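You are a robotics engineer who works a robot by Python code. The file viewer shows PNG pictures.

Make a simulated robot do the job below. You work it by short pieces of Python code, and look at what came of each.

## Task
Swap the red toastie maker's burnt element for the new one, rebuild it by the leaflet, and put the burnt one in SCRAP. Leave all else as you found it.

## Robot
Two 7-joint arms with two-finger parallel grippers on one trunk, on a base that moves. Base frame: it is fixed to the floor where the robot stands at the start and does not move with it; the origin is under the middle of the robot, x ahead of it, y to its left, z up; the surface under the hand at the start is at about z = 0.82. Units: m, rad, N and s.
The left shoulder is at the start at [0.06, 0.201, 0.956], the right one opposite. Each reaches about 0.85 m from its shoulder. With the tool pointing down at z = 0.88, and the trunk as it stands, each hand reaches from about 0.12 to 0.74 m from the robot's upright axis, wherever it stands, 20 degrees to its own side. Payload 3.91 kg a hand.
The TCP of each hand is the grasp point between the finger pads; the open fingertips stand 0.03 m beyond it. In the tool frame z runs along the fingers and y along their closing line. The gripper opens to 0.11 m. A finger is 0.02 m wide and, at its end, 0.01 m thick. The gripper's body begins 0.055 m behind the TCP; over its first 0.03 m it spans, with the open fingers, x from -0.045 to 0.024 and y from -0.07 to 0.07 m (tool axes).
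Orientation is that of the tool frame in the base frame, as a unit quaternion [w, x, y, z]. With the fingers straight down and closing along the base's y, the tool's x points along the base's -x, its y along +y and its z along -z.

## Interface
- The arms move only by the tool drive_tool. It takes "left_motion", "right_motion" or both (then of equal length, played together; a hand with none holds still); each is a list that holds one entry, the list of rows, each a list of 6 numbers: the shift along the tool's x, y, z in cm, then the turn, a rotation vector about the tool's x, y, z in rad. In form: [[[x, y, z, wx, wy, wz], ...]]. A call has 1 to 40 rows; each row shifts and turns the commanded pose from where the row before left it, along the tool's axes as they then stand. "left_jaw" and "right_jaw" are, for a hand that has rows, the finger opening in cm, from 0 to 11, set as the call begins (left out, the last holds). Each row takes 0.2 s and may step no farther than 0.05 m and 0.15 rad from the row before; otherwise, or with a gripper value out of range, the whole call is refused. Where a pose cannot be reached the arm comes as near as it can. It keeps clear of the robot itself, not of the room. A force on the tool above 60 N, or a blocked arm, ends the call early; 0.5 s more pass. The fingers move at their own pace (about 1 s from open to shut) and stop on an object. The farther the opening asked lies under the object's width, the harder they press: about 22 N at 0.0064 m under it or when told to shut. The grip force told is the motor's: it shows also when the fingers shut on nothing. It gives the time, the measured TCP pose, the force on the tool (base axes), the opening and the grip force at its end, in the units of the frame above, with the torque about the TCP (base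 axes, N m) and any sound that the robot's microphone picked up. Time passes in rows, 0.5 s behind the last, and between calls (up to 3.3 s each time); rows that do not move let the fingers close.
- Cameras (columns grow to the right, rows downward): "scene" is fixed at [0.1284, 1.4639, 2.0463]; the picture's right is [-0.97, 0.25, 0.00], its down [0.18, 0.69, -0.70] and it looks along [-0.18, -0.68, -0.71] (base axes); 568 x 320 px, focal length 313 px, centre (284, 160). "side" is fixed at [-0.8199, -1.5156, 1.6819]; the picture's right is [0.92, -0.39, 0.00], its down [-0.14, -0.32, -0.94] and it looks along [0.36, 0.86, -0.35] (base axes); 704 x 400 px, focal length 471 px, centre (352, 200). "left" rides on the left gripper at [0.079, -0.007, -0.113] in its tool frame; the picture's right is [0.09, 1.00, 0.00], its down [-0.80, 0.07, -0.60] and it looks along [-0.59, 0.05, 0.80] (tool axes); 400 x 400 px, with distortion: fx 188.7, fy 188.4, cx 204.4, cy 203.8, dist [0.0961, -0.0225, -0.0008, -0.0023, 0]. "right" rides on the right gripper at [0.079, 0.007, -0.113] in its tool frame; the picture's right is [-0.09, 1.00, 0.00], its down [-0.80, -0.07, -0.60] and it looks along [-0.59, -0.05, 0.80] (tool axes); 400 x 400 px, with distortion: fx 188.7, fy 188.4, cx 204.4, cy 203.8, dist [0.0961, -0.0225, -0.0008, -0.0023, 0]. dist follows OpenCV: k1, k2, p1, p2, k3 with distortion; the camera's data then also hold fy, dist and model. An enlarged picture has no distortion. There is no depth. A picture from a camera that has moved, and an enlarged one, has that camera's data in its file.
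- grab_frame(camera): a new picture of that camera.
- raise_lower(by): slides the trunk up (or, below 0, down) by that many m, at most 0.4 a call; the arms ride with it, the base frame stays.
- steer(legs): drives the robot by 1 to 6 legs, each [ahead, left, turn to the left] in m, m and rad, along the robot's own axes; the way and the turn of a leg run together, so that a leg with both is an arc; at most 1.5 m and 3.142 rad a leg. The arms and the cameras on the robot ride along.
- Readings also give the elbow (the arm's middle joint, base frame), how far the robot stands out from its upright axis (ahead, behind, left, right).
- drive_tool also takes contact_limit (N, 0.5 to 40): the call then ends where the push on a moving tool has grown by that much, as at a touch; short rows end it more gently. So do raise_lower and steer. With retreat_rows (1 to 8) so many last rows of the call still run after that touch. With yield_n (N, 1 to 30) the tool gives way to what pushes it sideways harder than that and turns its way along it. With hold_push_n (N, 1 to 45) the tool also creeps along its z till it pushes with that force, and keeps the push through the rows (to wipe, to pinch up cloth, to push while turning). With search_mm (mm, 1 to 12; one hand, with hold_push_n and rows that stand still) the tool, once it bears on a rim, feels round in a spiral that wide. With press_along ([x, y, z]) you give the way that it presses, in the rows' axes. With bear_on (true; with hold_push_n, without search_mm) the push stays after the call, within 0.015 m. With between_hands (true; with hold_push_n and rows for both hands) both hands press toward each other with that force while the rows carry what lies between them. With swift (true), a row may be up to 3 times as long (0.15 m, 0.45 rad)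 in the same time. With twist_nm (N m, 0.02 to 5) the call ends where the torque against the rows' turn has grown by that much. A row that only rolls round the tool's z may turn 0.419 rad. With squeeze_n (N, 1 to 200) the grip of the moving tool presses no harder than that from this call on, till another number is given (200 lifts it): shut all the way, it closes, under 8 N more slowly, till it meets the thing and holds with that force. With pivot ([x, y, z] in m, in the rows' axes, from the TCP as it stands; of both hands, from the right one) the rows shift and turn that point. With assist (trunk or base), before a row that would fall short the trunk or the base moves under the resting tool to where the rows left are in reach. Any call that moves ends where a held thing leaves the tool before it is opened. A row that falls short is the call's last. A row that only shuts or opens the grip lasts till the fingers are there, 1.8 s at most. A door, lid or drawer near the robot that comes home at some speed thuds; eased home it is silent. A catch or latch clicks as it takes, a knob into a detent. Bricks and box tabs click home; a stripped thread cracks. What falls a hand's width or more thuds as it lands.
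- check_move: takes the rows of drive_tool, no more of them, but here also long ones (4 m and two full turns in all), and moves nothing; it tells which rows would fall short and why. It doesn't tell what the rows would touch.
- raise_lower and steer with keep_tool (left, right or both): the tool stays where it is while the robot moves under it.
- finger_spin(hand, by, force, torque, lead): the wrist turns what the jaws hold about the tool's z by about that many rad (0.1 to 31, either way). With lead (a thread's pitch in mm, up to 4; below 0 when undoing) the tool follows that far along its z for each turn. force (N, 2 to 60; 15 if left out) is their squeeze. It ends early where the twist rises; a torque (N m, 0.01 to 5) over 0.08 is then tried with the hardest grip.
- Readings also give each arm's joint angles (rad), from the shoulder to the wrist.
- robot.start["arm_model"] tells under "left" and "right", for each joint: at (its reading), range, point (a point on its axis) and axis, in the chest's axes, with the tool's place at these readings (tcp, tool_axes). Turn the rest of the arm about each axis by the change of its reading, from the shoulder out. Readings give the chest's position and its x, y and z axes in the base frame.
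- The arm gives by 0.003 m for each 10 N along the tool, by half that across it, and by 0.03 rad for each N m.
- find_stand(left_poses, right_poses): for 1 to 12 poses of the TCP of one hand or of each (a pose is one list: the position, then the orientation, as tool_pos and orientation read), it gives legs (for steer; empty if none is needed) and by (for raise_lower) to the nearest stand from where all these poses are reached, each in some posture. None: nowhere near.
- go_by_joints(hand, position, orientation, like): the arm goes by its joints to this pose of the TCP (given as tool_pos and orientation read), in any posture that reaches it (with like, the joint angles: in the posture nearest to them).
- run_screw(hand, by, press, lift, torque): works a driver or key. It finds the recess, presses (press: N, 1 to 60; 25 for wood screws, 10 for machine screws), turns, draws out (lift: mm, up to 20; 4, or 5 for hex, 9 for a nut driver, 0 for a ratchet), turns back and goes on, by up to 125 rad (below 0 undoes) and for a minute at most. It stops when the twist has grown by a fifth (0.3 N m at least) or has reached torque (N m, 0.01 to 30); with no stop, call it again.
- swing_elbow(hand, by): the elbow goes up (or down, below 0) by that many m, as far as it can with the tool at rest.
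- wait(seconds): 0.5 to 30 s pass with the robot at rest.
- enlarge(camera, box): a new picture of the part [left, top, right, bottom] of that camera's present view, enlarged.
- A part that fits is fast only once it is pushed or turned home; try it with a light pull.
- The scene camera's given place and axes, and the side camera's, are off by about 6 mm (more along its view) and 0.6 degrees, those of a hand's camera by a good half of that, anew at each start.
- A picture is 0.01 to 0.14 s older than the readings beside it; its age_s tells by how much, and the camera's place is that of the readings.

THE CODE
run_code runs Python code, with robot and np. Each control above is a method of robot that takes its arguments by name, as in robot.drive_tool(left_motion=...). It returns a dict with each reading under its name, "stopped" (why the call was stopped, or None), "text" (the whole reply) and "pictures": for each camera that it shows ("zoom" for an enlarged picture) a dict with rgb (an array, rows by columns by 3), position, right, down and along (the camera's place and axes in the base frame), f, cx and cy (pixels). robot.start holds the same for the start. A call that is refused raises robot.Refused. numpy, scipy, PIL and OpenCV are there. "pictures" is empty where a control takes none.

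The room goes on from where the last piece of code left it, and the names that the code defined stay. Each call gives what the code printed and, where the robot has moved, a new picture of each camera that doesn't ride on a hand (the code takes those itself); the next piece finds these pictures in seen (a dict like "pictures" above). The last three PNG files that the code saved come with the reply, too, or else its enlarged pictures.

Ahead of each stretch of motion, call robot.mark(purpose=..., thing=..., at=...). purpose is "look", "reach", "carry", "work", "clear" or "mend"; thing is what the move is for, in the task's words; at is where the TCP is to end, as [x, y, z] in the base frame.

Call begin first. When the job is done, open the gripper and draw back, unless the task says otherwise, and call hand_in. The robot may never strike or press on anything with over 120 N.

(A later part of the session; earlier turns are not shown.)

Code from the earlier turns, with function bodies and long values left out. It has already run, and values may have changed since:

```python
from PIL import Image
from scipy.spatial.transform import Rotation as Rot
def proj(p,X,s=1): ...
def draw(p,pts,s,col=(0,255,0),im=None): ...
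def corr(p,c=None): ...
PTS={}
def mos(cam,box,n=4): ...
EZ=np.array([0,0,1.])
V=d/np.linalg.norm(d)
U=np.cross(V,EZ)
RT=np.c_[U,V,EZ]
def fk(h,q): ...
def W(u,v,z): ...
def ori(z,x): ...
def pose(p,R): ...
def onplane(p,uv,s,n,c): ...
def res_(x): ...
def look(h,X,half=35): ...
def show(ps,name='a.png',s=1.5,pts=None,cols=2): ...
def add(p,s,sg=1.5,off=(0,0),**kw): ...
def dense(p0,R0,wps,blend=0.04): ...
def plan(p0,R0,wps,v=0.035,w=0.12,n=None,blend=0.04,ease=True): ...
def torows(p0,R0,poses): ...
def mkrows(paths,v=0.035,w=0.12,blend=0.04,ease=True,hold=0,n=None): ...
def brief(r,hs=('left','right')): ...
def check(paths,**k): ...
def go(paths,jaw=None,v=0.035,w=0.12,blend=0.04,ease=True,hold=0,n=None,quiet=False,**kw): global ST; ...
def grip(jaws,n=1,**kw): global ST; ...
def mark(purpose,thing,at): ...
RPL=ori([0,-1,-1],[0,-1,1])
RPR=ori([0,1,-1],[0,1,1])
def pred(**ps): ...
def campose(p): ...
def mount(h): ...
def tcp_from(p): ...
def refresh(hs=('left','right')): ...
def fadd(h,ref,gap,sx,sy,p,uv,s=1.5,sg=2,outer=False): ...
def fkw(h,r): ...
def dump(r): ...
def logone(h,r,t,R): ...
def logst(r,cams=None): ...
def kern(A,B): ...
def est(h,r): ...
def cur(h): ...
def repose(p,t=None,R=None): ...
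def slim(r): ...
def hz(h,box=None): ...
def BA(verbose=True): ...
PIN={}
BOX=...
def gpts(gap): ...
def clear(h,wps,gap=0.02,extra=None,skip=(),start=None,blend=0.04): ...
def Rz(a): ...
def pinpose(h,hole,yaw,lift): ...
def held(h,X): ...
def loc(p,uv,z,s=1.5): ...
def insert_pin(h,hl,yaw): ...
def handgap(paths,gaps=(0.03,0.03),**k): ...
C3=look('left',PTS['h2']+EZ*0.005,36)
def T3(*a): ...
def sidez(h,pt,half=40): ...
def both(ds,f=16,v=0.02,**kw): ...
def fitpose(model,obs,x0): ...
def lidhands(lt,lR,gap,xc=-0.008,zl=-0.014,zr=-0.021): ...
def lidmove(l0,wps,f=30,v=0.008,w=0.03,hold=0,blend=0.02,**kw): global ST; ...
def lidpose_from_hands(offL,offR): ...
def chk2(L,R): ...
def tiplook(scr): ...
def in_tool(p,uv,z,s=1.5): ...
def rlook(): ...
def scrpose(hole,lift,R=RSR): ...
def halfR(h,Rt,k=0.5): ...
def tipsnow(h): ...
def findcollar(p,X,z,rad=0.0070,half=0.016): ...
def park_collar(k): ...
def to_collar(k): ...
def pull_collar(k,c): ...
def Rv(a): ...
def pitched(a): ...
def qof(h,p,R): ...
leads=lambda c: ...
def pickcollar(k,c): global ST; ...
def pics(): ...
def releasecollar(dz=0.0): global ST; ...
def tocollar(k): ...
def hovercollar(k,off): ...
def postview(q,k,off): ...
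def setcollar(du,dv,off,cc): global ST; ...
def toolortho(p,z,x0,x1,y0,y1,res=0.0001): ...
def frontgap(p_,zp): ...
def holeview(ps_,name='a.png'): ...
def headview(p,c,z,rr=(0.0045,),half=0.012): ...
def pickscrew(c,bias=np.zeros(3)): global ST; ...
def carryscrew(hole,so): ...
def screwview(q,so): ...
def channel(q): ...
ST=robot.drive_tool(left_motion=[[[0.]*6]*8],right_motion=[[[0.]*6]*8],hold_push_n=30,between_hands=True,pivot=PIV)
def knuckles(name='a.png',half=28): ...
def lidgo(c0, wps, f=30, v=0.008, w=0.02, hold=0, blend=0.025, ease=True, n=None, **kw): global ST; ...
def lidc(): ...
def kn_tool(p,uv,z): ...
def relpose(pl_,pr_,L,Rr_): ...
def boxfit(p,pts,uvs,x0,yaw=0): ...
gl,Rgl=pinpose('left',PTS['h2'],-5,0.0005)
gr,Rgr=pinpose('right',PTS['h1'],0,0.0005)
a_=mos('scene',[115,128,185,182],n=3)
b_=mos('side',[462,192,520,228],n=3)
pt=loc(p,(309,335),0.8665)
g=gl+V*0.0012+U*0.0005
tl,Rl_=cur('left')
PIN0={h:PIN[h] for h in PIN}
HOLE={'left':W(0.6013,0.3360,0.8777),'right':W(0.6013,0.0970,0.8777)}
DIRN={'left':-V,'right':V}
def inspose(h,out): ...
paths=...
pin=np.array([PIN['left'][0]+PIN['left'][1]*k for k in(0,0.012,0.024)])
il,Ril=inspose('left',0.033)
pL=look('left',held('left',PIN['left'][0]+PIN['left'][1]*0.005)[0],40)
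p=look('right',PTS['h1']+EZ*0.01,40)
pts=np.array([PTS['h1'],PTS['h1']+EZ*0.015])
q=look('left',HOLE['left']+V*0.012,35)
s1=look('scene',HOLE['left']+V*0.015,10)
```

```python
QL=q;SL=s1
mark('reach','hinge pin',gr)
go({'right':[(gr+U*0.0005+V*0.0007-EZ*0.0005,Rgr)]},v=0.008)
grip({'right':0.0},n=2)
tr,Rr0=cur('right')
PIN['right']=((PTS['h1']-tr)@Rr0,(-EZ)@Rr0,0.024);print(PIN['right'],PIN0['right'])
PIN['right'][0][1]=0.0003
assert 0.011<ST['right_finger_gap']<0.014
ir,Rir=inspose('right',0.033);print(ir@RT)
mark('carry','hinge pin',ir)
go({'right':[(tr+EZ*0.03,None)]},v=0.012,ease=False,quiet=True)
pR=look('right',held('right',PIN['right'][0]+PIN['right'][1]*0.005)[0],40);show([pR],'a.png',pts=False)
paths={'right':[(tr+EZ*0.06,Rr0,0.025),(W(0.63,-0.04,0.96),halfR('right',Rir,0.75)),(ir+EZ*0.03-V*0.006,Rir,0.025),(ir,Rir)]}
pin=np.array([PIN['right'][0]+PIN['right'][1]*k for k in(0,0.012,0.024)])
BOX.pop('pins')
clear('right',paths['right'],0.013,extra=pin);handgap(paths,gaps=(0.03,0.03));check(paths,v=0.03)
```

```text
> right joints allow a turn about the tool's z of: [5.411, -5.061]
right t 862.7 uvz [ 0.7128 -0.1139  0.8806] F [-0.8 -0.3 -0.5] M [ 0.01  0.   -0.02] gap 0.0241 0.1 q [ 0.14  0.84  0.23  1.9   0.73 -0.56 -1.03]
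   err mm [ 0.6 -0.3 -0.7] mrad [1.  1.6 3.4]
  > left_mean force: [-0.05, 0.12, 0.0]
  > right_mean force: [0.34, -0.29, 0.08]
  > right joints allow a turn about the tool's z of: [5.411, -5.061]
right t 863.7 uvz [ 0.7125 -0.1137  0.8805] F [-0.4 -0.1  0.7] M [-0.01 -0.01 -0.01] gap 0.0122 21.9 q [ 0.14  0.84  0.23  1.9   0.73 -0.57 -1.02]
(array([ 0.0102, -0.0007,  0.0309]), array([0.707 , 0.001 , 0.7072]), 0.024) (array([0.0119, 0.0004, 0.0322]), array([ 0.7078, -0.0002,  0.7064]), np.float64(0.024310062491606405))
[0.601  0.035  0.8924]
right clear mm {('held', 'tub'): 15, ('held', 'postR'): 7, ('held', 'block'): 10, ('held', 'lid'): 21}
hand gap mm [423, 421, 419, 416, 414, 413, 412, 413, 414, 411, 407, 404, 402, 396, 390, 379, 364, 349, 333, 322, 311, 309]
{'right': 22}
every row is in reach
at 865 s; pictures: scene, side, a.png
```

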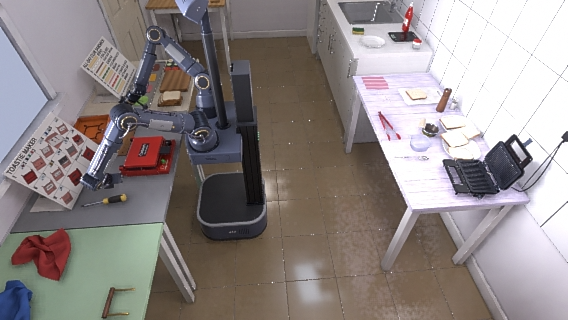

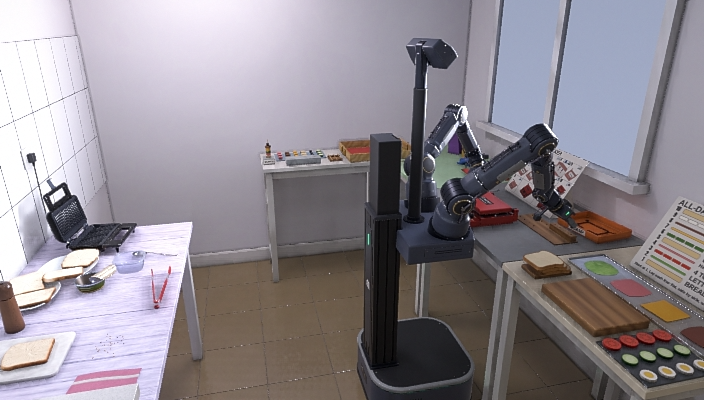

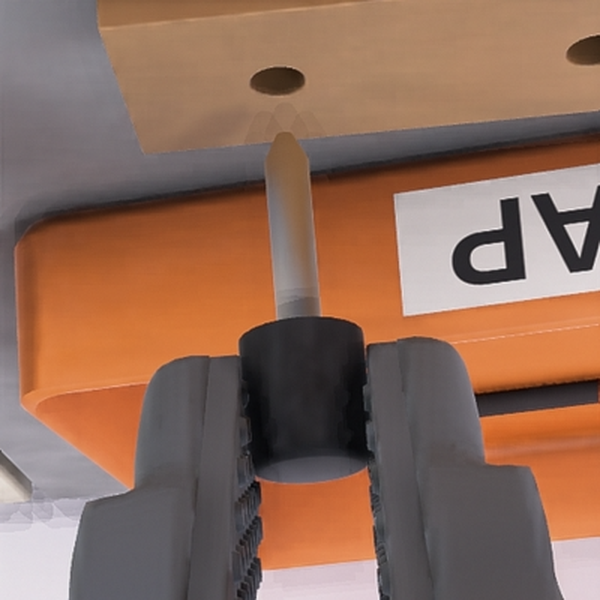

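```python
go(paths,v=0.03,w=0.12,hold=1)
QR=look('right',HOLE['right']-V*0.012,35);QL=look('left',HOLE['left']+V*0.012,35)
SR=look('side',HOLE['right']-V*0.012,10);SL=look('scene',HOLE['left']+V*0.015,10);SR2=look('scene',HOLE['right']-V*0.015,10);SL2=look('side',HOLE['left']+V*0.015,10)
def pinpts(h):
    hb,ax,L=PIN[h];return np.vstack([held(h,[hb,hb+ax*L]),[HOLE[h]]])
ims=[draw(corr(p_),pinpts(h),1.5) for p_,h in((QL,'left'),(QR,'right'))];Image.fromarray(np.hstack(ims)).save('a.png')
ims=[draw(corr(p_),pinpts(h),5)[:600,:600] for p_,h in((SL,'left'),(SR,'right'),(SL2,'left'),(SR2,'right'))];Image.fromarray(np.vstack([np.hstack(ims[:2]),np.hstack(ims[2:])])).save('b.png')
for p_,h,s_ in((QL,'left',1.5),(QR,'right',1.5),(SL,'left',5),(SR,'right',5)): print(proj(corr(p_),pinpts(h),s_).round().tolist(),(pinpts(h)@RT).round(4).tolist())
```

```text
> right joints allow a turn about the tool's z of: [4.363, -2.269]
right t 869.7 uvz [0.6038 0.0349 0.89  ] F [-0.4 -0.2 -0.5] M [-0.02 -0.01 -0.02] gap 0.0122 22.0 q [ 0.59  1.15  0.94  1.76  2.43 -0.63 -1.02]
   err mm [ 1.7  0.  -1.4] mrad [2.2 0.3 0.1]
[[285.0, 499.0], [301.0, 263.0], [308.0, 181.0]] [[0.6015, 0.3695, 0.8792], [0.6015, 0.3455, 0.8792], [0.6013, 0.336, 0.8777]]
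[[333.0, 504.0], [316.0, 271.0], [293.0, 181.0]] [[0.603, 0.064, 0.8764], [0.603, 0.088, 0.8764], [0.6013, 0.097, 0.8777]]
[[279.0, 379.0], [319.0, 272.0], [340.0, 236.0]] [[0.6015, 0.3695, 0.8792], [0.6015, 0.3455, 0.8792], [0.6013, 0.336, 0.8777]]
[[415.0, 365.0], [326.0, 304.0], [284.0, 274.0]] [[0.603, 0.064, 0.8764], [0.603, 0.088, 0.8764], [0.6013, 0.097, 0.8777]]
at 870 s; pictures: scene, side, a.png, b.png
```

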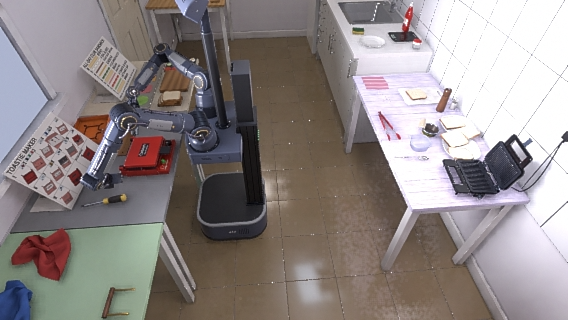

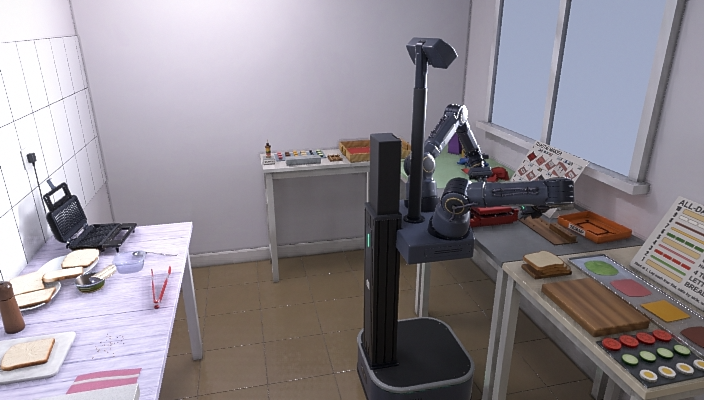

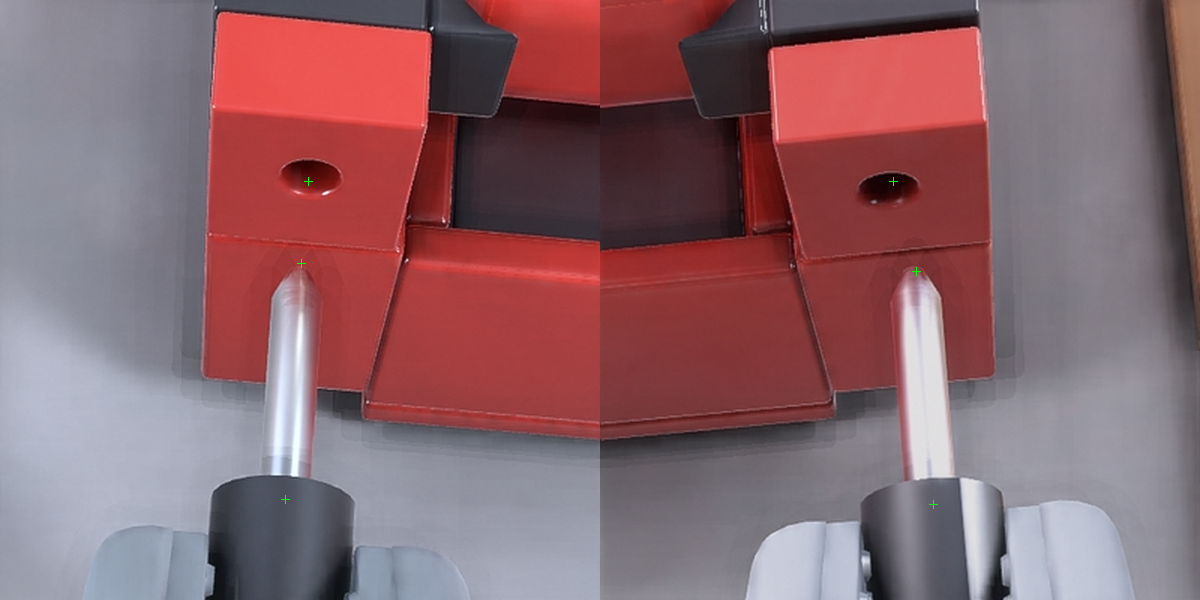

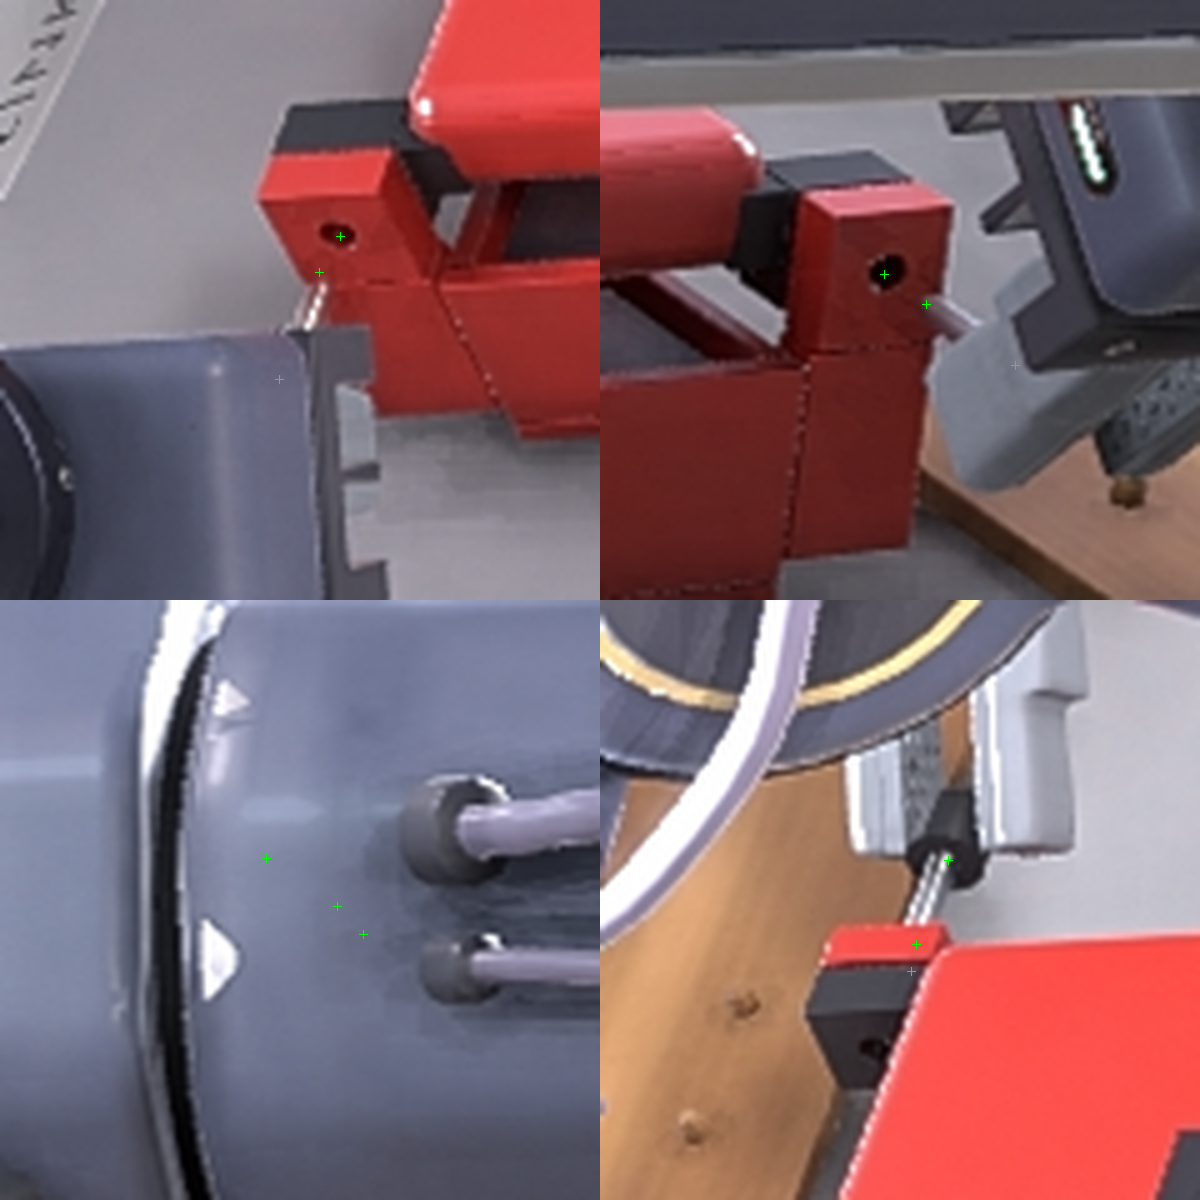

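```python
print('elbows',np.array(ST['left_elbow'])@RT,np.array(ST['right_elbow'])@RT)
DD={}
for h,Q,S,(a1,a2,b1,b2) in(('left',QL,SL,((301,267),(323,281),(311,178),(338,234))),('right',QR,SR,((316,267),(323,297),(289,188),(287,271)))):
    tp,e=T3((Q,a1,1.5),(S,a2,5));ho,e2=T3((Q,b1,1.5),(S,b2,5));print(h,tp,e,ho,e2,(ho-tp)*1000)
    v0=(HOLE[h]@RT)[1]
    ho1=onplane(Q,b1,1.5,V,v0)@RT
    tz=(pinpts(h)[1]@RT)[2];tp1=loc(Q,a1,tz)@RT;print('   hand cam only',tp1,ho1,(ho1-tp1)*1000)
    DD[h]=ho-tp
```

```text
elbows [0.4229 0.4168 1.2618] [ 0.4467 -0.3595  1.1477]
left [0.6016 0.3451 0.877 ] [np.float64(0.4), np.float64(0.4)] [0.6011 0.3363 0.8787] [np.float64(0.1), np.float64(0.1)] [-0.473  -8.7961  1.6443]
   hand cam only [0.6015 0.3459 0.8792] [0.601  0.336  0.8783] [-0.4338 -9.9062 -0.8667]
right [0.6028 0.0882 0.8773] [np.float64(0.3), np.float64(0.3)] [0.6009 0.0957 0.8788] [np.float64(0.0), np.float64(0.0)] [-1.8732  7.4932  1.4813]
   hand cam only [0.603  0.0885 0.8764] [0.6008 0.097  0.8766] [-2.1291  8.5497  0.132 ]
at 870 s; pictures: none, as the robot has not moved
```

```python
tl,Rl_=cur('left');tr,Rr0=cur('right')
dl=U*-0.0004+EZ*0.0003;dr=U*-0.0016+EZ*0.0008
mark('work','hinge pin',tl-V*0.0335)
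go({'left':[(tl+dl-V*0.004,None,0.001),(tl+dl-V*0.0365,None)],'right':[(tr+dr+V*0.004,None,0.001),(tr+dr+V*0.036,None)]},v=0.003,ease=False,contact_limit=4)
def pinlook():
    QR=look('right',HOLE['right']-V*0.006,35);QL=look('left',HOLE['left']+V*0.006,35)
    show([QL,QR],'a.png',pts=False)
    for h in('left','right'): print(h,(pinpts(h)@RT).round(4).tolist())
    return QL,QR
QL,QR=pinlook()
```

```text
STOPPED: stopped in row 6 (left hand): the force on the tool changed by as much as was asked; the commanded pose now lies on the row's line, as far along as the tool got
  > left joints allow a turn about the tool's z of: [4.712, -2.618]
  > right joints allow a turn about the tool's z of: [4.189, -2.269]
  > stopped in row 6 (left hand): the force on the tool changed by as much as was asked; the commanded pose now lies on the row's line, as far along as the tool got
left t 871.3 uvz [0.5988 0.3924 0.8934] F [0.  0.9 0.4] M [ 0.01  0.02 -0.01] gap 0.0126 21.7 q [ 0.35  0.81 -0.4   1.41  0.65  1.34  0.62]
right t 871.3 uvz [0.6009 0.0429 0.8914] F [-0.5 -0.4  0.1] M [-0.01 -0.    0.  ] gap 0.0126 22.1 q [ 0.57  1.15  0.94  1.76  2.42 -0.61 -0.99]
   err mm [-0.9 28.2  0.3] mrad 
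   err mm [ -0.9 -27.2  -0. ] mrad 
left [[0.6002, 0.3612, 0.8798], [0.6002, 0.3372, 0.8798], [0.6013, 0.336, 0.8777]]
right [[0.6005, 0.0729, 0.8771], [0.6005, 0.0969, 0.8772], [0.6013, 0.097, 0.8777]]
at 871 s; pictures: scene, side, a.png
```

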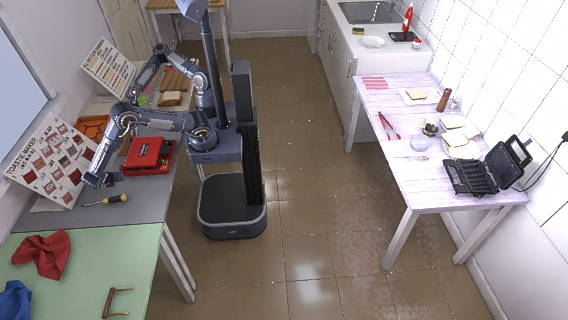

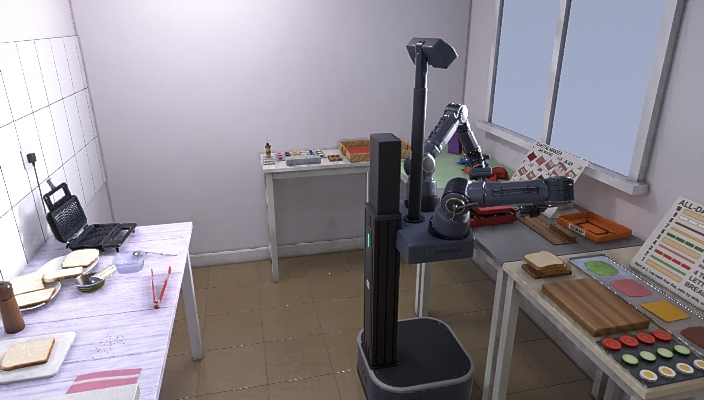

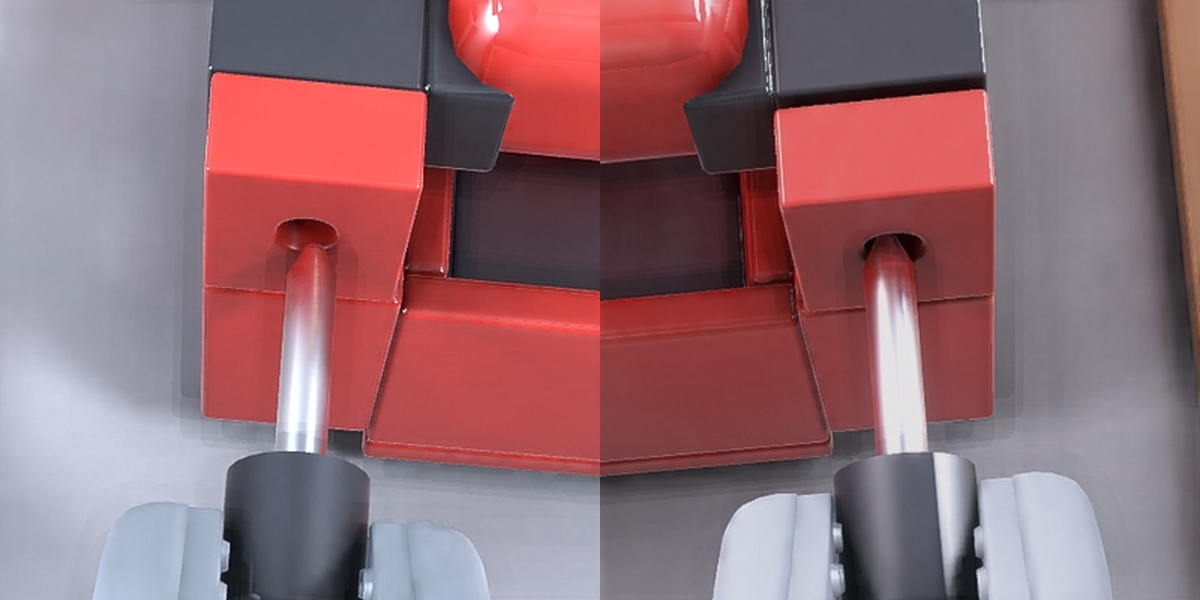

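```python
tl,Rl_=cur('left');tr,Rr0=cur('right')
dl=U*0.0008+EZ*0.0019;dr=U*0.0006+EZ*0.0005
go({'left':[(tl+dl,None,0.0003),(tl+dl-V*0.028,None)],'right':[(tr+dr+V*0.001,None,0.0003),(tr+dr+V*0.027,None)]},v=0.0022,ease=False,contact_limit=5)
QL,QR=pinlook()
```

```text
STOPPED: stopped in row 14 (right hand): the force on the tool changed by as much as was asked; the commanded pose now lies on the row's line, as far along as the tool got
  > left joints allow a turn about the tool's z of: [4.712, -2.618]
  > right joints allow a turn about the tool's z of: [4.189, -2.269]
  > stopped in row 14 (right hand): the force on the tool changed by as much as was asked; the commanded pose now lies on the row's line, as far along as the tool got
left t 874.6 uvz [0.601  0.3693 0.8958] F [-0.6 -0.7  0.3] M [-0.03 -0.01 -0.03] gap 0.0126 21.7 q [ 0.32  0.79 -0.39  1.46  0.66  1.29  0.64]
right t 874.6 uvz [0.6018 0.0658 0.894 ] F [ 0.  -2.4 -0.3] M [-0.03  0.    0.01] gap 0.0126 21.9 q [ 0.5   1.16  0.92  1.75  2.4  -0.58 -0.94]
   err mm [ 0.6  5.5 -0.3] mrad 
   err mm [ 0.3 -4.4  1.6] mrad 
left [[0.6016, 0.3387, 0.8815], [0.6016, 0.3147, 0.8815], [0.6013, 0.336, 0.8777]]
right [[0.6015, 0.0954, 0.8792], [0.6015, 0.1194, 0.8793], [0.6013, 0.097, 0.8777]]
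at 875 s; pictures: scene, side, a.png
```

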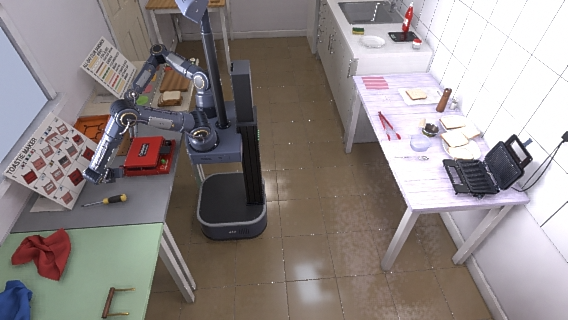

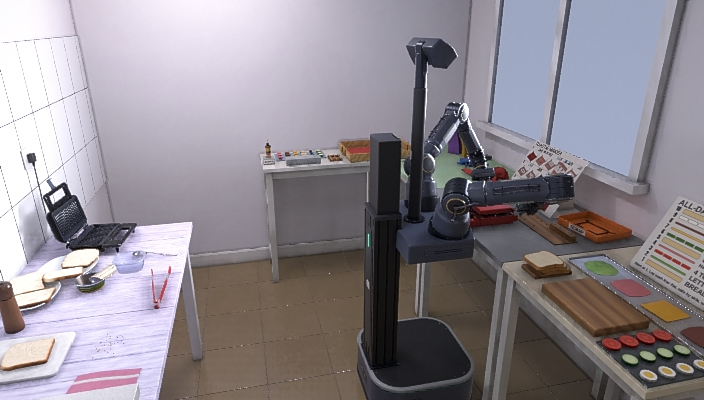

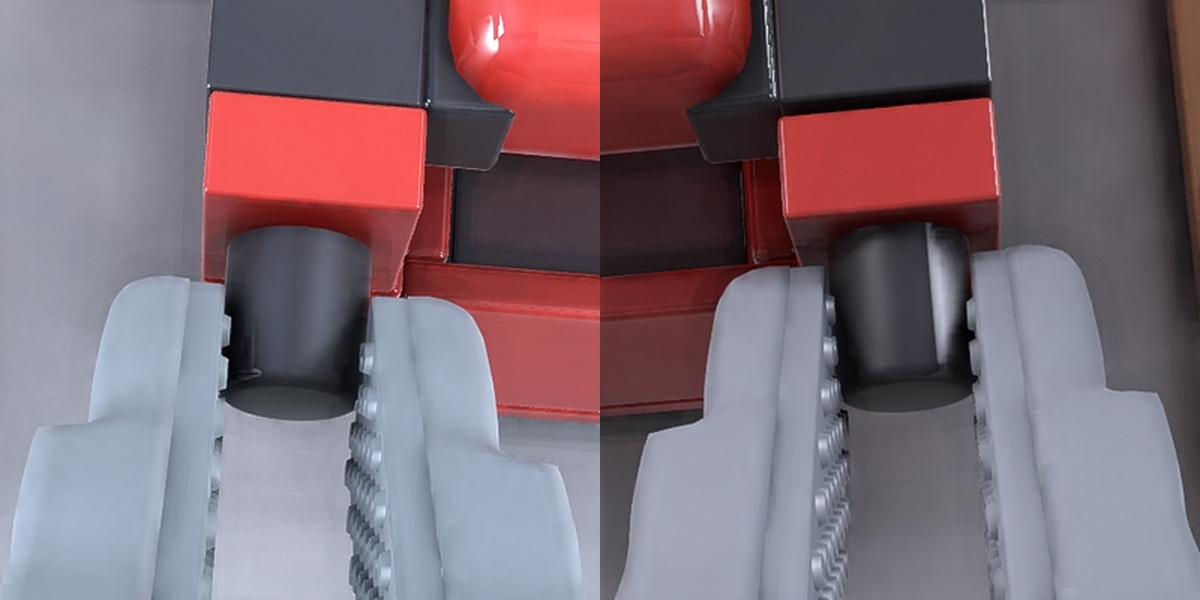

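```python
tl,Rl_=cur('left')
go({'left':[(tl-V*0.005,None)]},v=0.001,ease=False,contact_limit=3.5)
tl,Rl_=cur('left');tr,Rr0=cur('right')
go({'left':[(tl-V*0.0028,None)],'right':[(tr+V*0.0028,None)]},n=3,ease=False,hold=3)
QL,QR=pinlook();PRESS=(QL,QR)
```

```text
STOPPED: stopped in row 4 (left hand): the force on the tool changed by as much as was asked; the commanded pose now lies on the row's line, as far along as the tool got
  > left joints allow a turn about the tool's z of: [4.712, -2.618]
  > stopped in row 4 (left hand): the force on the tool changed by as much as was asked; the commanded pose now lies on the row's line, as far along as the tool got
left t 875.9 uvz [0.6008 0.3696 0.8962] F [0.3 1.9 0.3] M [ 0.02 -0.02  0.01] gap 0.0126 22.4 q [ 0.31  0.79 -0.39  1.46  0.66  1.28  0.64]
   err mm [0.1 3.7 0.4] mrad 
  > left_mean force: [-0.54, 6.28, -0.53]
  > right_mean force: [-1.52, -6.96, -0.61]
  > left joints allow a turn about the tool's z of: [4.887, -2.618]
  > right joints allow a turn about the tool's z of: [4.189, -2.443]
left t 877.2 uvz [0.6008 0.3695 0.8964] F [-1.1  6.1 -0.5] M [0.11 0.04 0.  ] gap 0.0126 21.9 q [ 0.31  0.79 -0.39  1.46  0.65  1.28  0.64]
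right t 877.2 uvz [0.6018 0.0659 0.8942] F [-0.7 -6.9  0. ] M [-0.13 -0.   -0.05] gap 0.0126 22.0 q [ 0.5   1.16  0.92  1.75  2.4  -0.58 -0.94]
   err mm [ 0.5  2.2 -0.1] mrad 
   err mm [-0.6 -2.7  0. ] mrad 
left [[0.6022, 0.3369, 0.8815], [0.6022, 0.3129, 0.8814], [0.6013, 0.336, 0.8777]]
right [[0.6002, 0.0962, 0.8792], [0.6001, 0.1202, 0.8791], [0.6013, 0.097, 0.8777]]
at 877 s; pictures: scene, side, a.png
```

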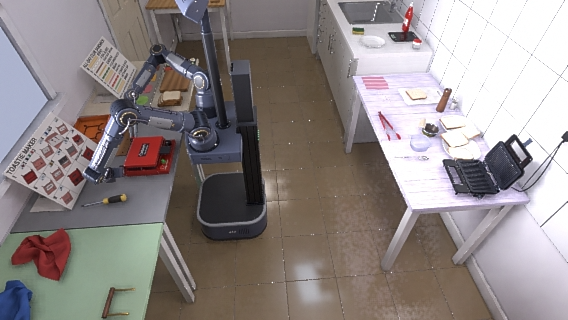

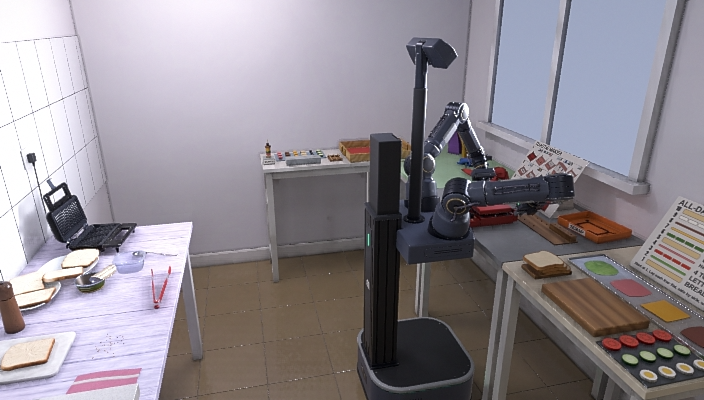

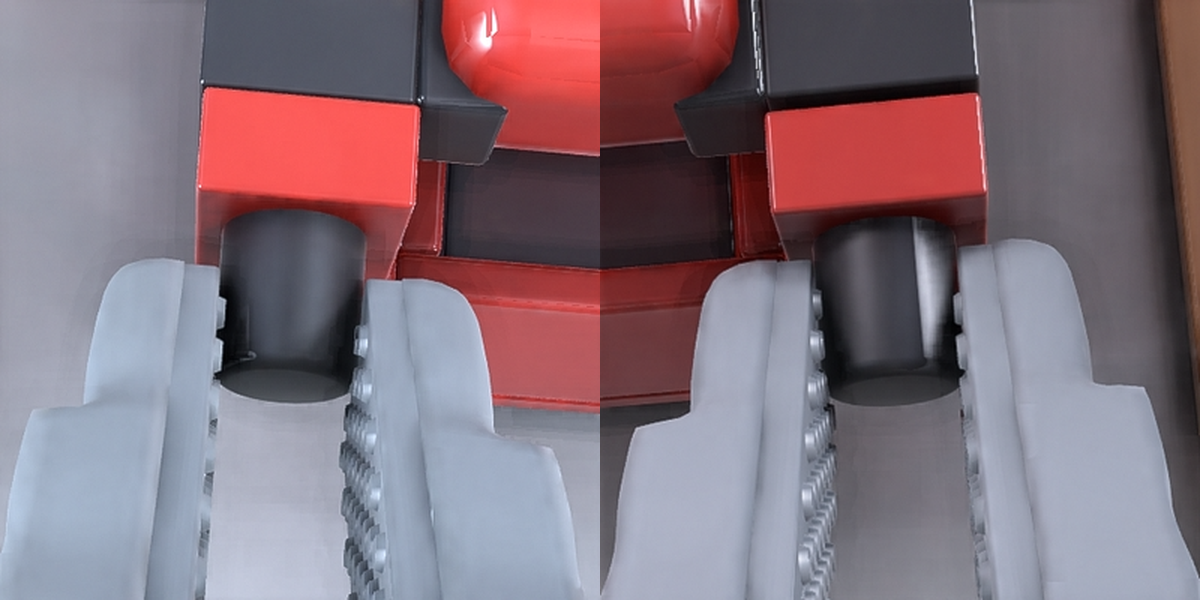

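```python
tl,Rl_=cur('left');tr,Rr0=cur('right')
go({'left':[(tl-V*0.003,None)],'right':[(tr+V*0.003,None)]},n=2,ease=False,hold=3)
P1_=pinlook()
tl,Rl_=cur('left');tr,Rr0=cur('right')
go({'left':[(tl+V*0.0068,None)],'right':[(tr-V*0.0068,None)]},n=3,ease=False,hold=3)
P2_=pinlook()
show([P1_[0],P1_[1],P2_[0],P2_[1]],'a.png',pts=False)
```

```text
> left_mean force: [1.13, 11.85, -0.89]
  > right_mean force: [-2.25, -12.64, 0.19]
  > left joints allow a turn about the tool's z of: [4.887, -2.618]
  > right joints allow a turn about the tool's z of: [4.189, -2.443]
left t 878.3 uvz [0.6009 0.3693 0.8965] F [ 0.  12.5 -0.6] M [ 0.25  0.03 -0.03] gap 0.0126 21.8 q [ 0.3   0.79 -0.39  1.47  0.65  1.27  0.65]
right t 878.3 uvz [0.6013 0.0677 0.8919] F [ -0.8 -12.8   0.8] M [-0.22  0.05  0.  ] gap 0.0126 22.1 q [ 0.49  1.15  0.91  1.75  2.4  -0.58 -0.93]
   err mm [-0.4  3.   0.1] mrad 
   err mm [ 0.7 -2.4  0. ] mrad 
left [[0.6019, 0.337, 0.8814], [0.602, 0.313, 0.8812], [0.6013, 0.336, 0.8777]]
right [[0.601, 0.0967, 0.8791], [0.6011, 0.1207, 0.8789], [0.6013, 0.097, 0.8777]]
  > left_mean force: [0.07, 0.01, -0.71]
  > right_mean force: [0.24, 0.2, -1.16]
  > left joints allow a turn about the tool's z of: [4.712, -2.618]
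  > right joints allow a turn about the tool's z of: [4.189, -2.269]
left t 879.6 uvz [0.6005 0.3722 0.8964] F [-0.4 -0.4 -0.9] M [0.01 0.   0.  ] gap 0.0126 22.2 q [ 0.32  0.79 -0.39  1.46  0.65  1.29  0.64]
right t 879.6 uvz [0.6012 0.0672 0.8919] F [ 0.3  0.5 -0.4] M [-0.05  0.01 -0.01] gap 0.0126 22.0 q [ 0.5   1.16  0.92  1.75  2.4  -0.58 -0.94]
   err mm [-0.3 -4.9 -0.3] mrad 
   err mm [-0.1  5.9 -0.2] mrad 
left [[0.6014, 0.3387, 0.8816], [0.6014, 0.3147, 0.8816], [0.6013, 0.336, 0.8777]]
right [[0.6009, 0.0959, 0.8791], [0.6009, 0.1199, 0.8791], [0.6013, 0.097, 0.8777]]
at 880 s; pictures: scene, side, a.png
```

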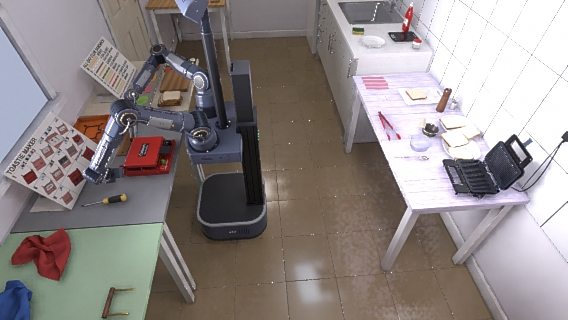

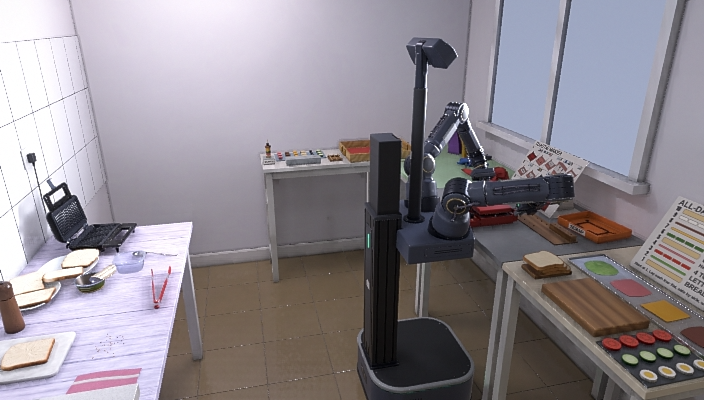

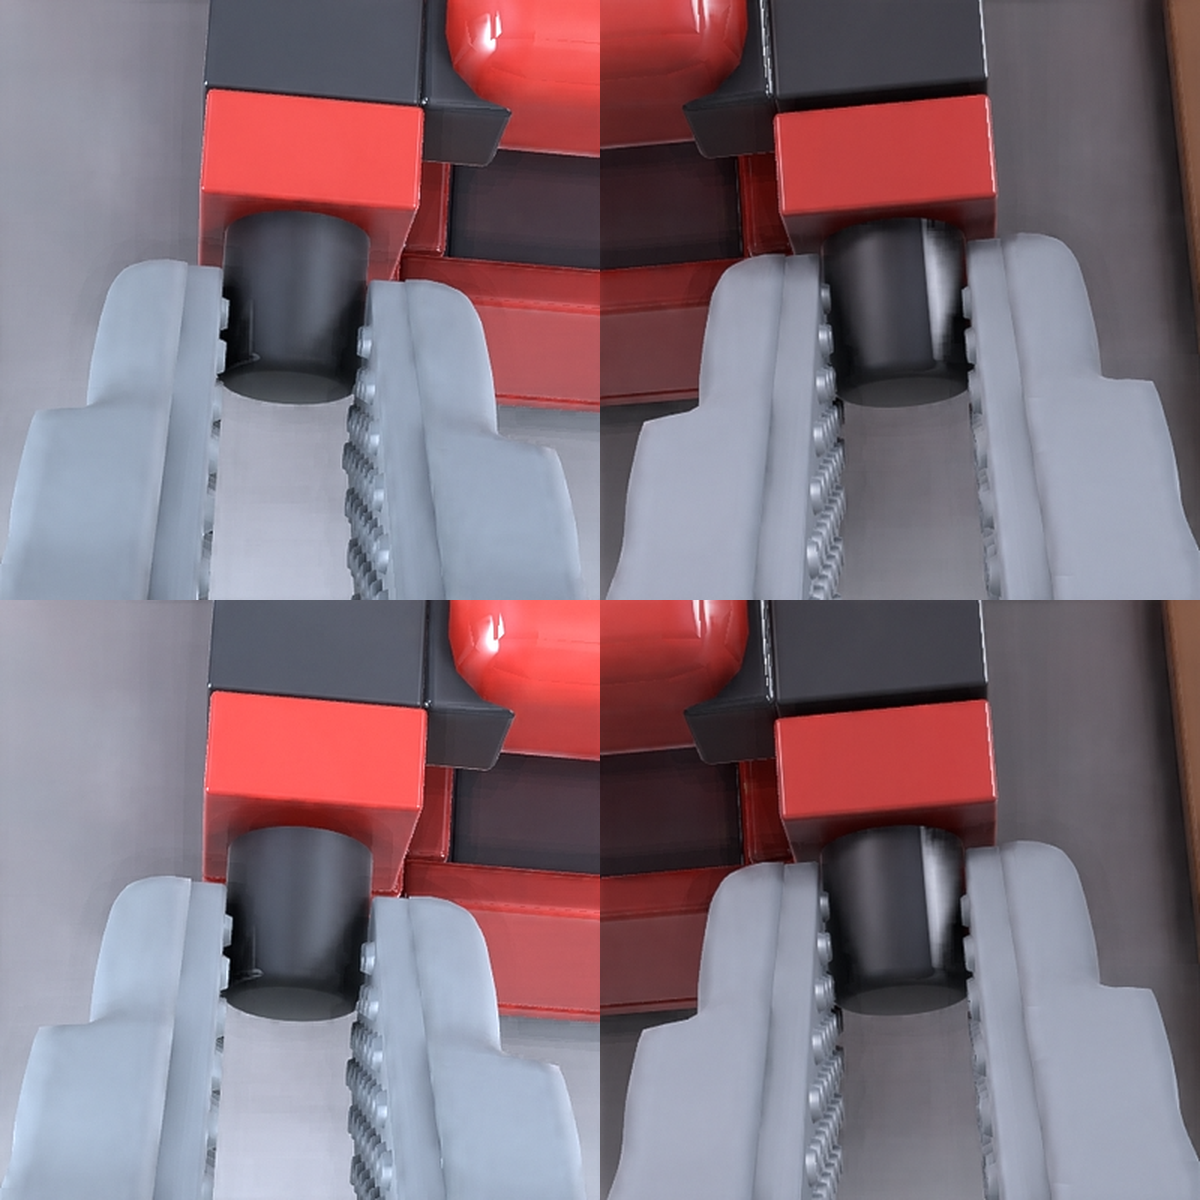

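```python
tl,Rl_=cur('left');tr,Rr0=cur('right')
go({'left':[(tl-V*0.0028,None)],'right':[(tr+V*0.0024,None)]},n=2,ease=False,hold=2)
mark('clear','hinge pin',tl+V*0.05+EZ*0.05)
ST=robot.drive_tool(left_motion=[[[0]*6]*2],right_motion=[[[0]*6]*2],left_jaw=2.4,right_jaw=2.4);brief(ST)
P3_=pinlook()
show([P1_[0],P1_[1],P3_[0],P3_[1]],'a.png',pts=False)
```

```text
> left_mean force: [0.76, 2.85, -0.16]
  > right_mean force: [-0.61, -2.58, -0.09]
  > left joints allow a turn about the tool's z of: [4.712, -2.618]
  > right joints allow a turn about the tool's z of: [4.189, -2.443]
left t 880.5 uvz [0.6008 0.3689 0.8955] F [ 0.6  3.  -0.6] M [ 0.07 -0.01  0.01] gap 0.0126 21.8 q [ 0.31  0.79 -0.39  1.47  0.65  1.28  0.64]
right t 880.5 uvz [0.6012 0.0676 0.8919] F [-1.  -2.9 -0.6] M [-0.09  0.04  0.02] gap 0.0126 21.8 q [ 0.5   1.16  0.92  1.75  2.4  -0.58 -0.93]
   err mm [-0.2  0.8  0.1] mrad 
   err mm [-0.1 -1.9 -0.3] mrad 
  > left_mean force: [0.34, 1.5, 0.11]
  > right_mean force: [-0.32, -1.55, -0.17]
  > left joints allow a turn about the tool's z of: [4.712, -2.618]
  > right joints allow a turn about the tool's z of: [4.189, -2.443]
left t 881.5 uvz [0.601  0.3673 0.8967] F [ 0.1 -0.1 -0.3] M [0.   0.   0.01] gap 0.0243 0.0 q [ 0.31  0.79 -0.39  1.47  0.66  1.28  0.64]
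right t 881.5 uvz [0.6014 0.0695 0.8953] F [0.6 0.6 0.3] M [ 0.02 -0.03 -0.03] gap 0.0235 0.1 q [ 0.5   1.16  0.92  1.75  2.4  -0.58 -0.93]
left [[0.602, 0.3356, 0.8811], [0.6021, 0.3116, 0.8811], [0.6013, 0.336, 0.8777]]
right [[0.601, 0.098, 0.8797], [0.601, 0.122, 0.8797], [0.6013, 0.097, 0.8777]]
at 882 s; pictures: scene, side, a.png
```

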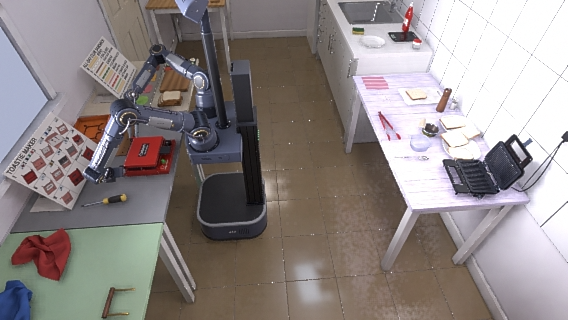

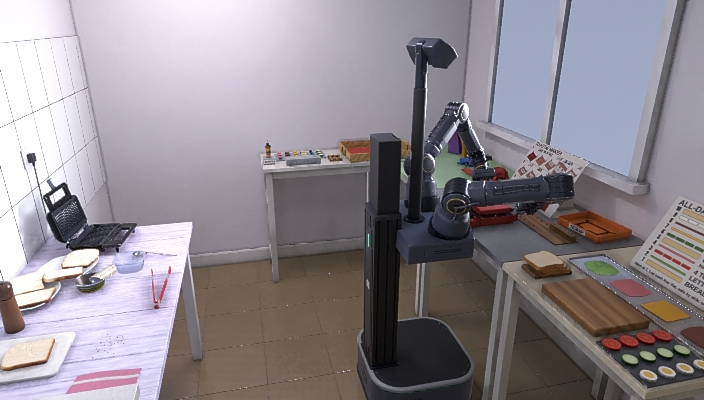

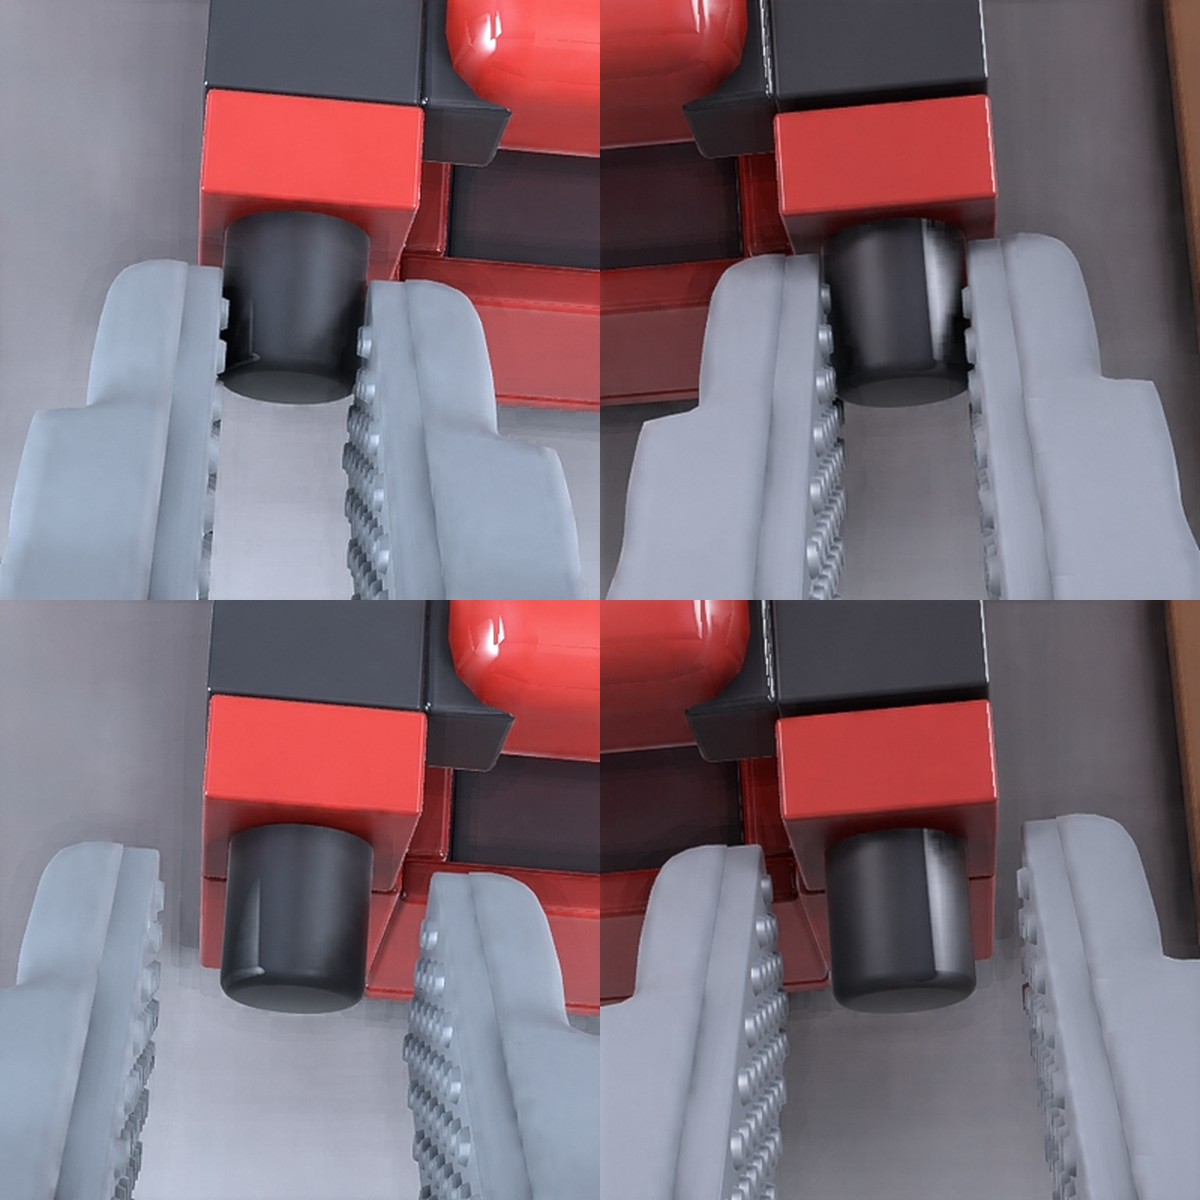

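```python
tl,Rl_=cur('left');tr,Rr0=cur('right')
paths={'left':[(tl-Rl_[:,2]*0.06,None),(W(0.53,0.47,1.04),None)],'right':[(tr-Rr0[:,2]*0.06,None),(W(0.53,-0.04,1.04),None)]}
rows=mkrows(paths,v=0.03)
ck=robot.check_move(**{h+'_motion':[x] for h,x in rows.items()})['text'];print(ck)
assert 'every row' in ck
mark('clear','toastie maker',W(0.53,0.47,1.04))
go(paths,jaw=6.0,v=0.03)
a_=mos('scene',[115,128,185,182],n=3);show([a_],'c.png',s=1.6,pts=False)
A1=look('left',W(0.53,0.28,0.88),90);A2=look('right',W(0.53,0.15,0.88),90);show([A1,A2],'a.png',pts=False)
big=mos('scene',[0,60,200,320],n=3);show([big],'b.png',s=1000/big['rgb'].shape[0],pts=False)
```

```text
every row is in reach
  > left joints allow a turn about the tool's z of: [4.014, -2.618]
  > right joints allow a turn about the tool's z of: [4.189, -2.618]
left t 883.8 uvz [0.53   0.4688 1.0399] F [ 0.1 -0.6 -0.9] M [-0.01 -0.01 -0.02] gap 0.0606 0.0 q [ 0.41  0.49 -0.48  1.37  0.5   1.68  0.67]
right t 883.8 uvz [ 0.5291 -0.0412  1.0406] F [0.1 0.5 0.1] M [ 0.01  0.   -0.03] gap 0.0594 0.0 q [ 1.    0.91  1.5   1.98  2.52 -0.96 -0.87]
   err mm [-0.5 -0.3 -1.2] mrad 
   err mm [-1.6 -1.3 -0.4] mrad
at 884 s; pictures: scene, side, c.png, a.png, b.png
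```

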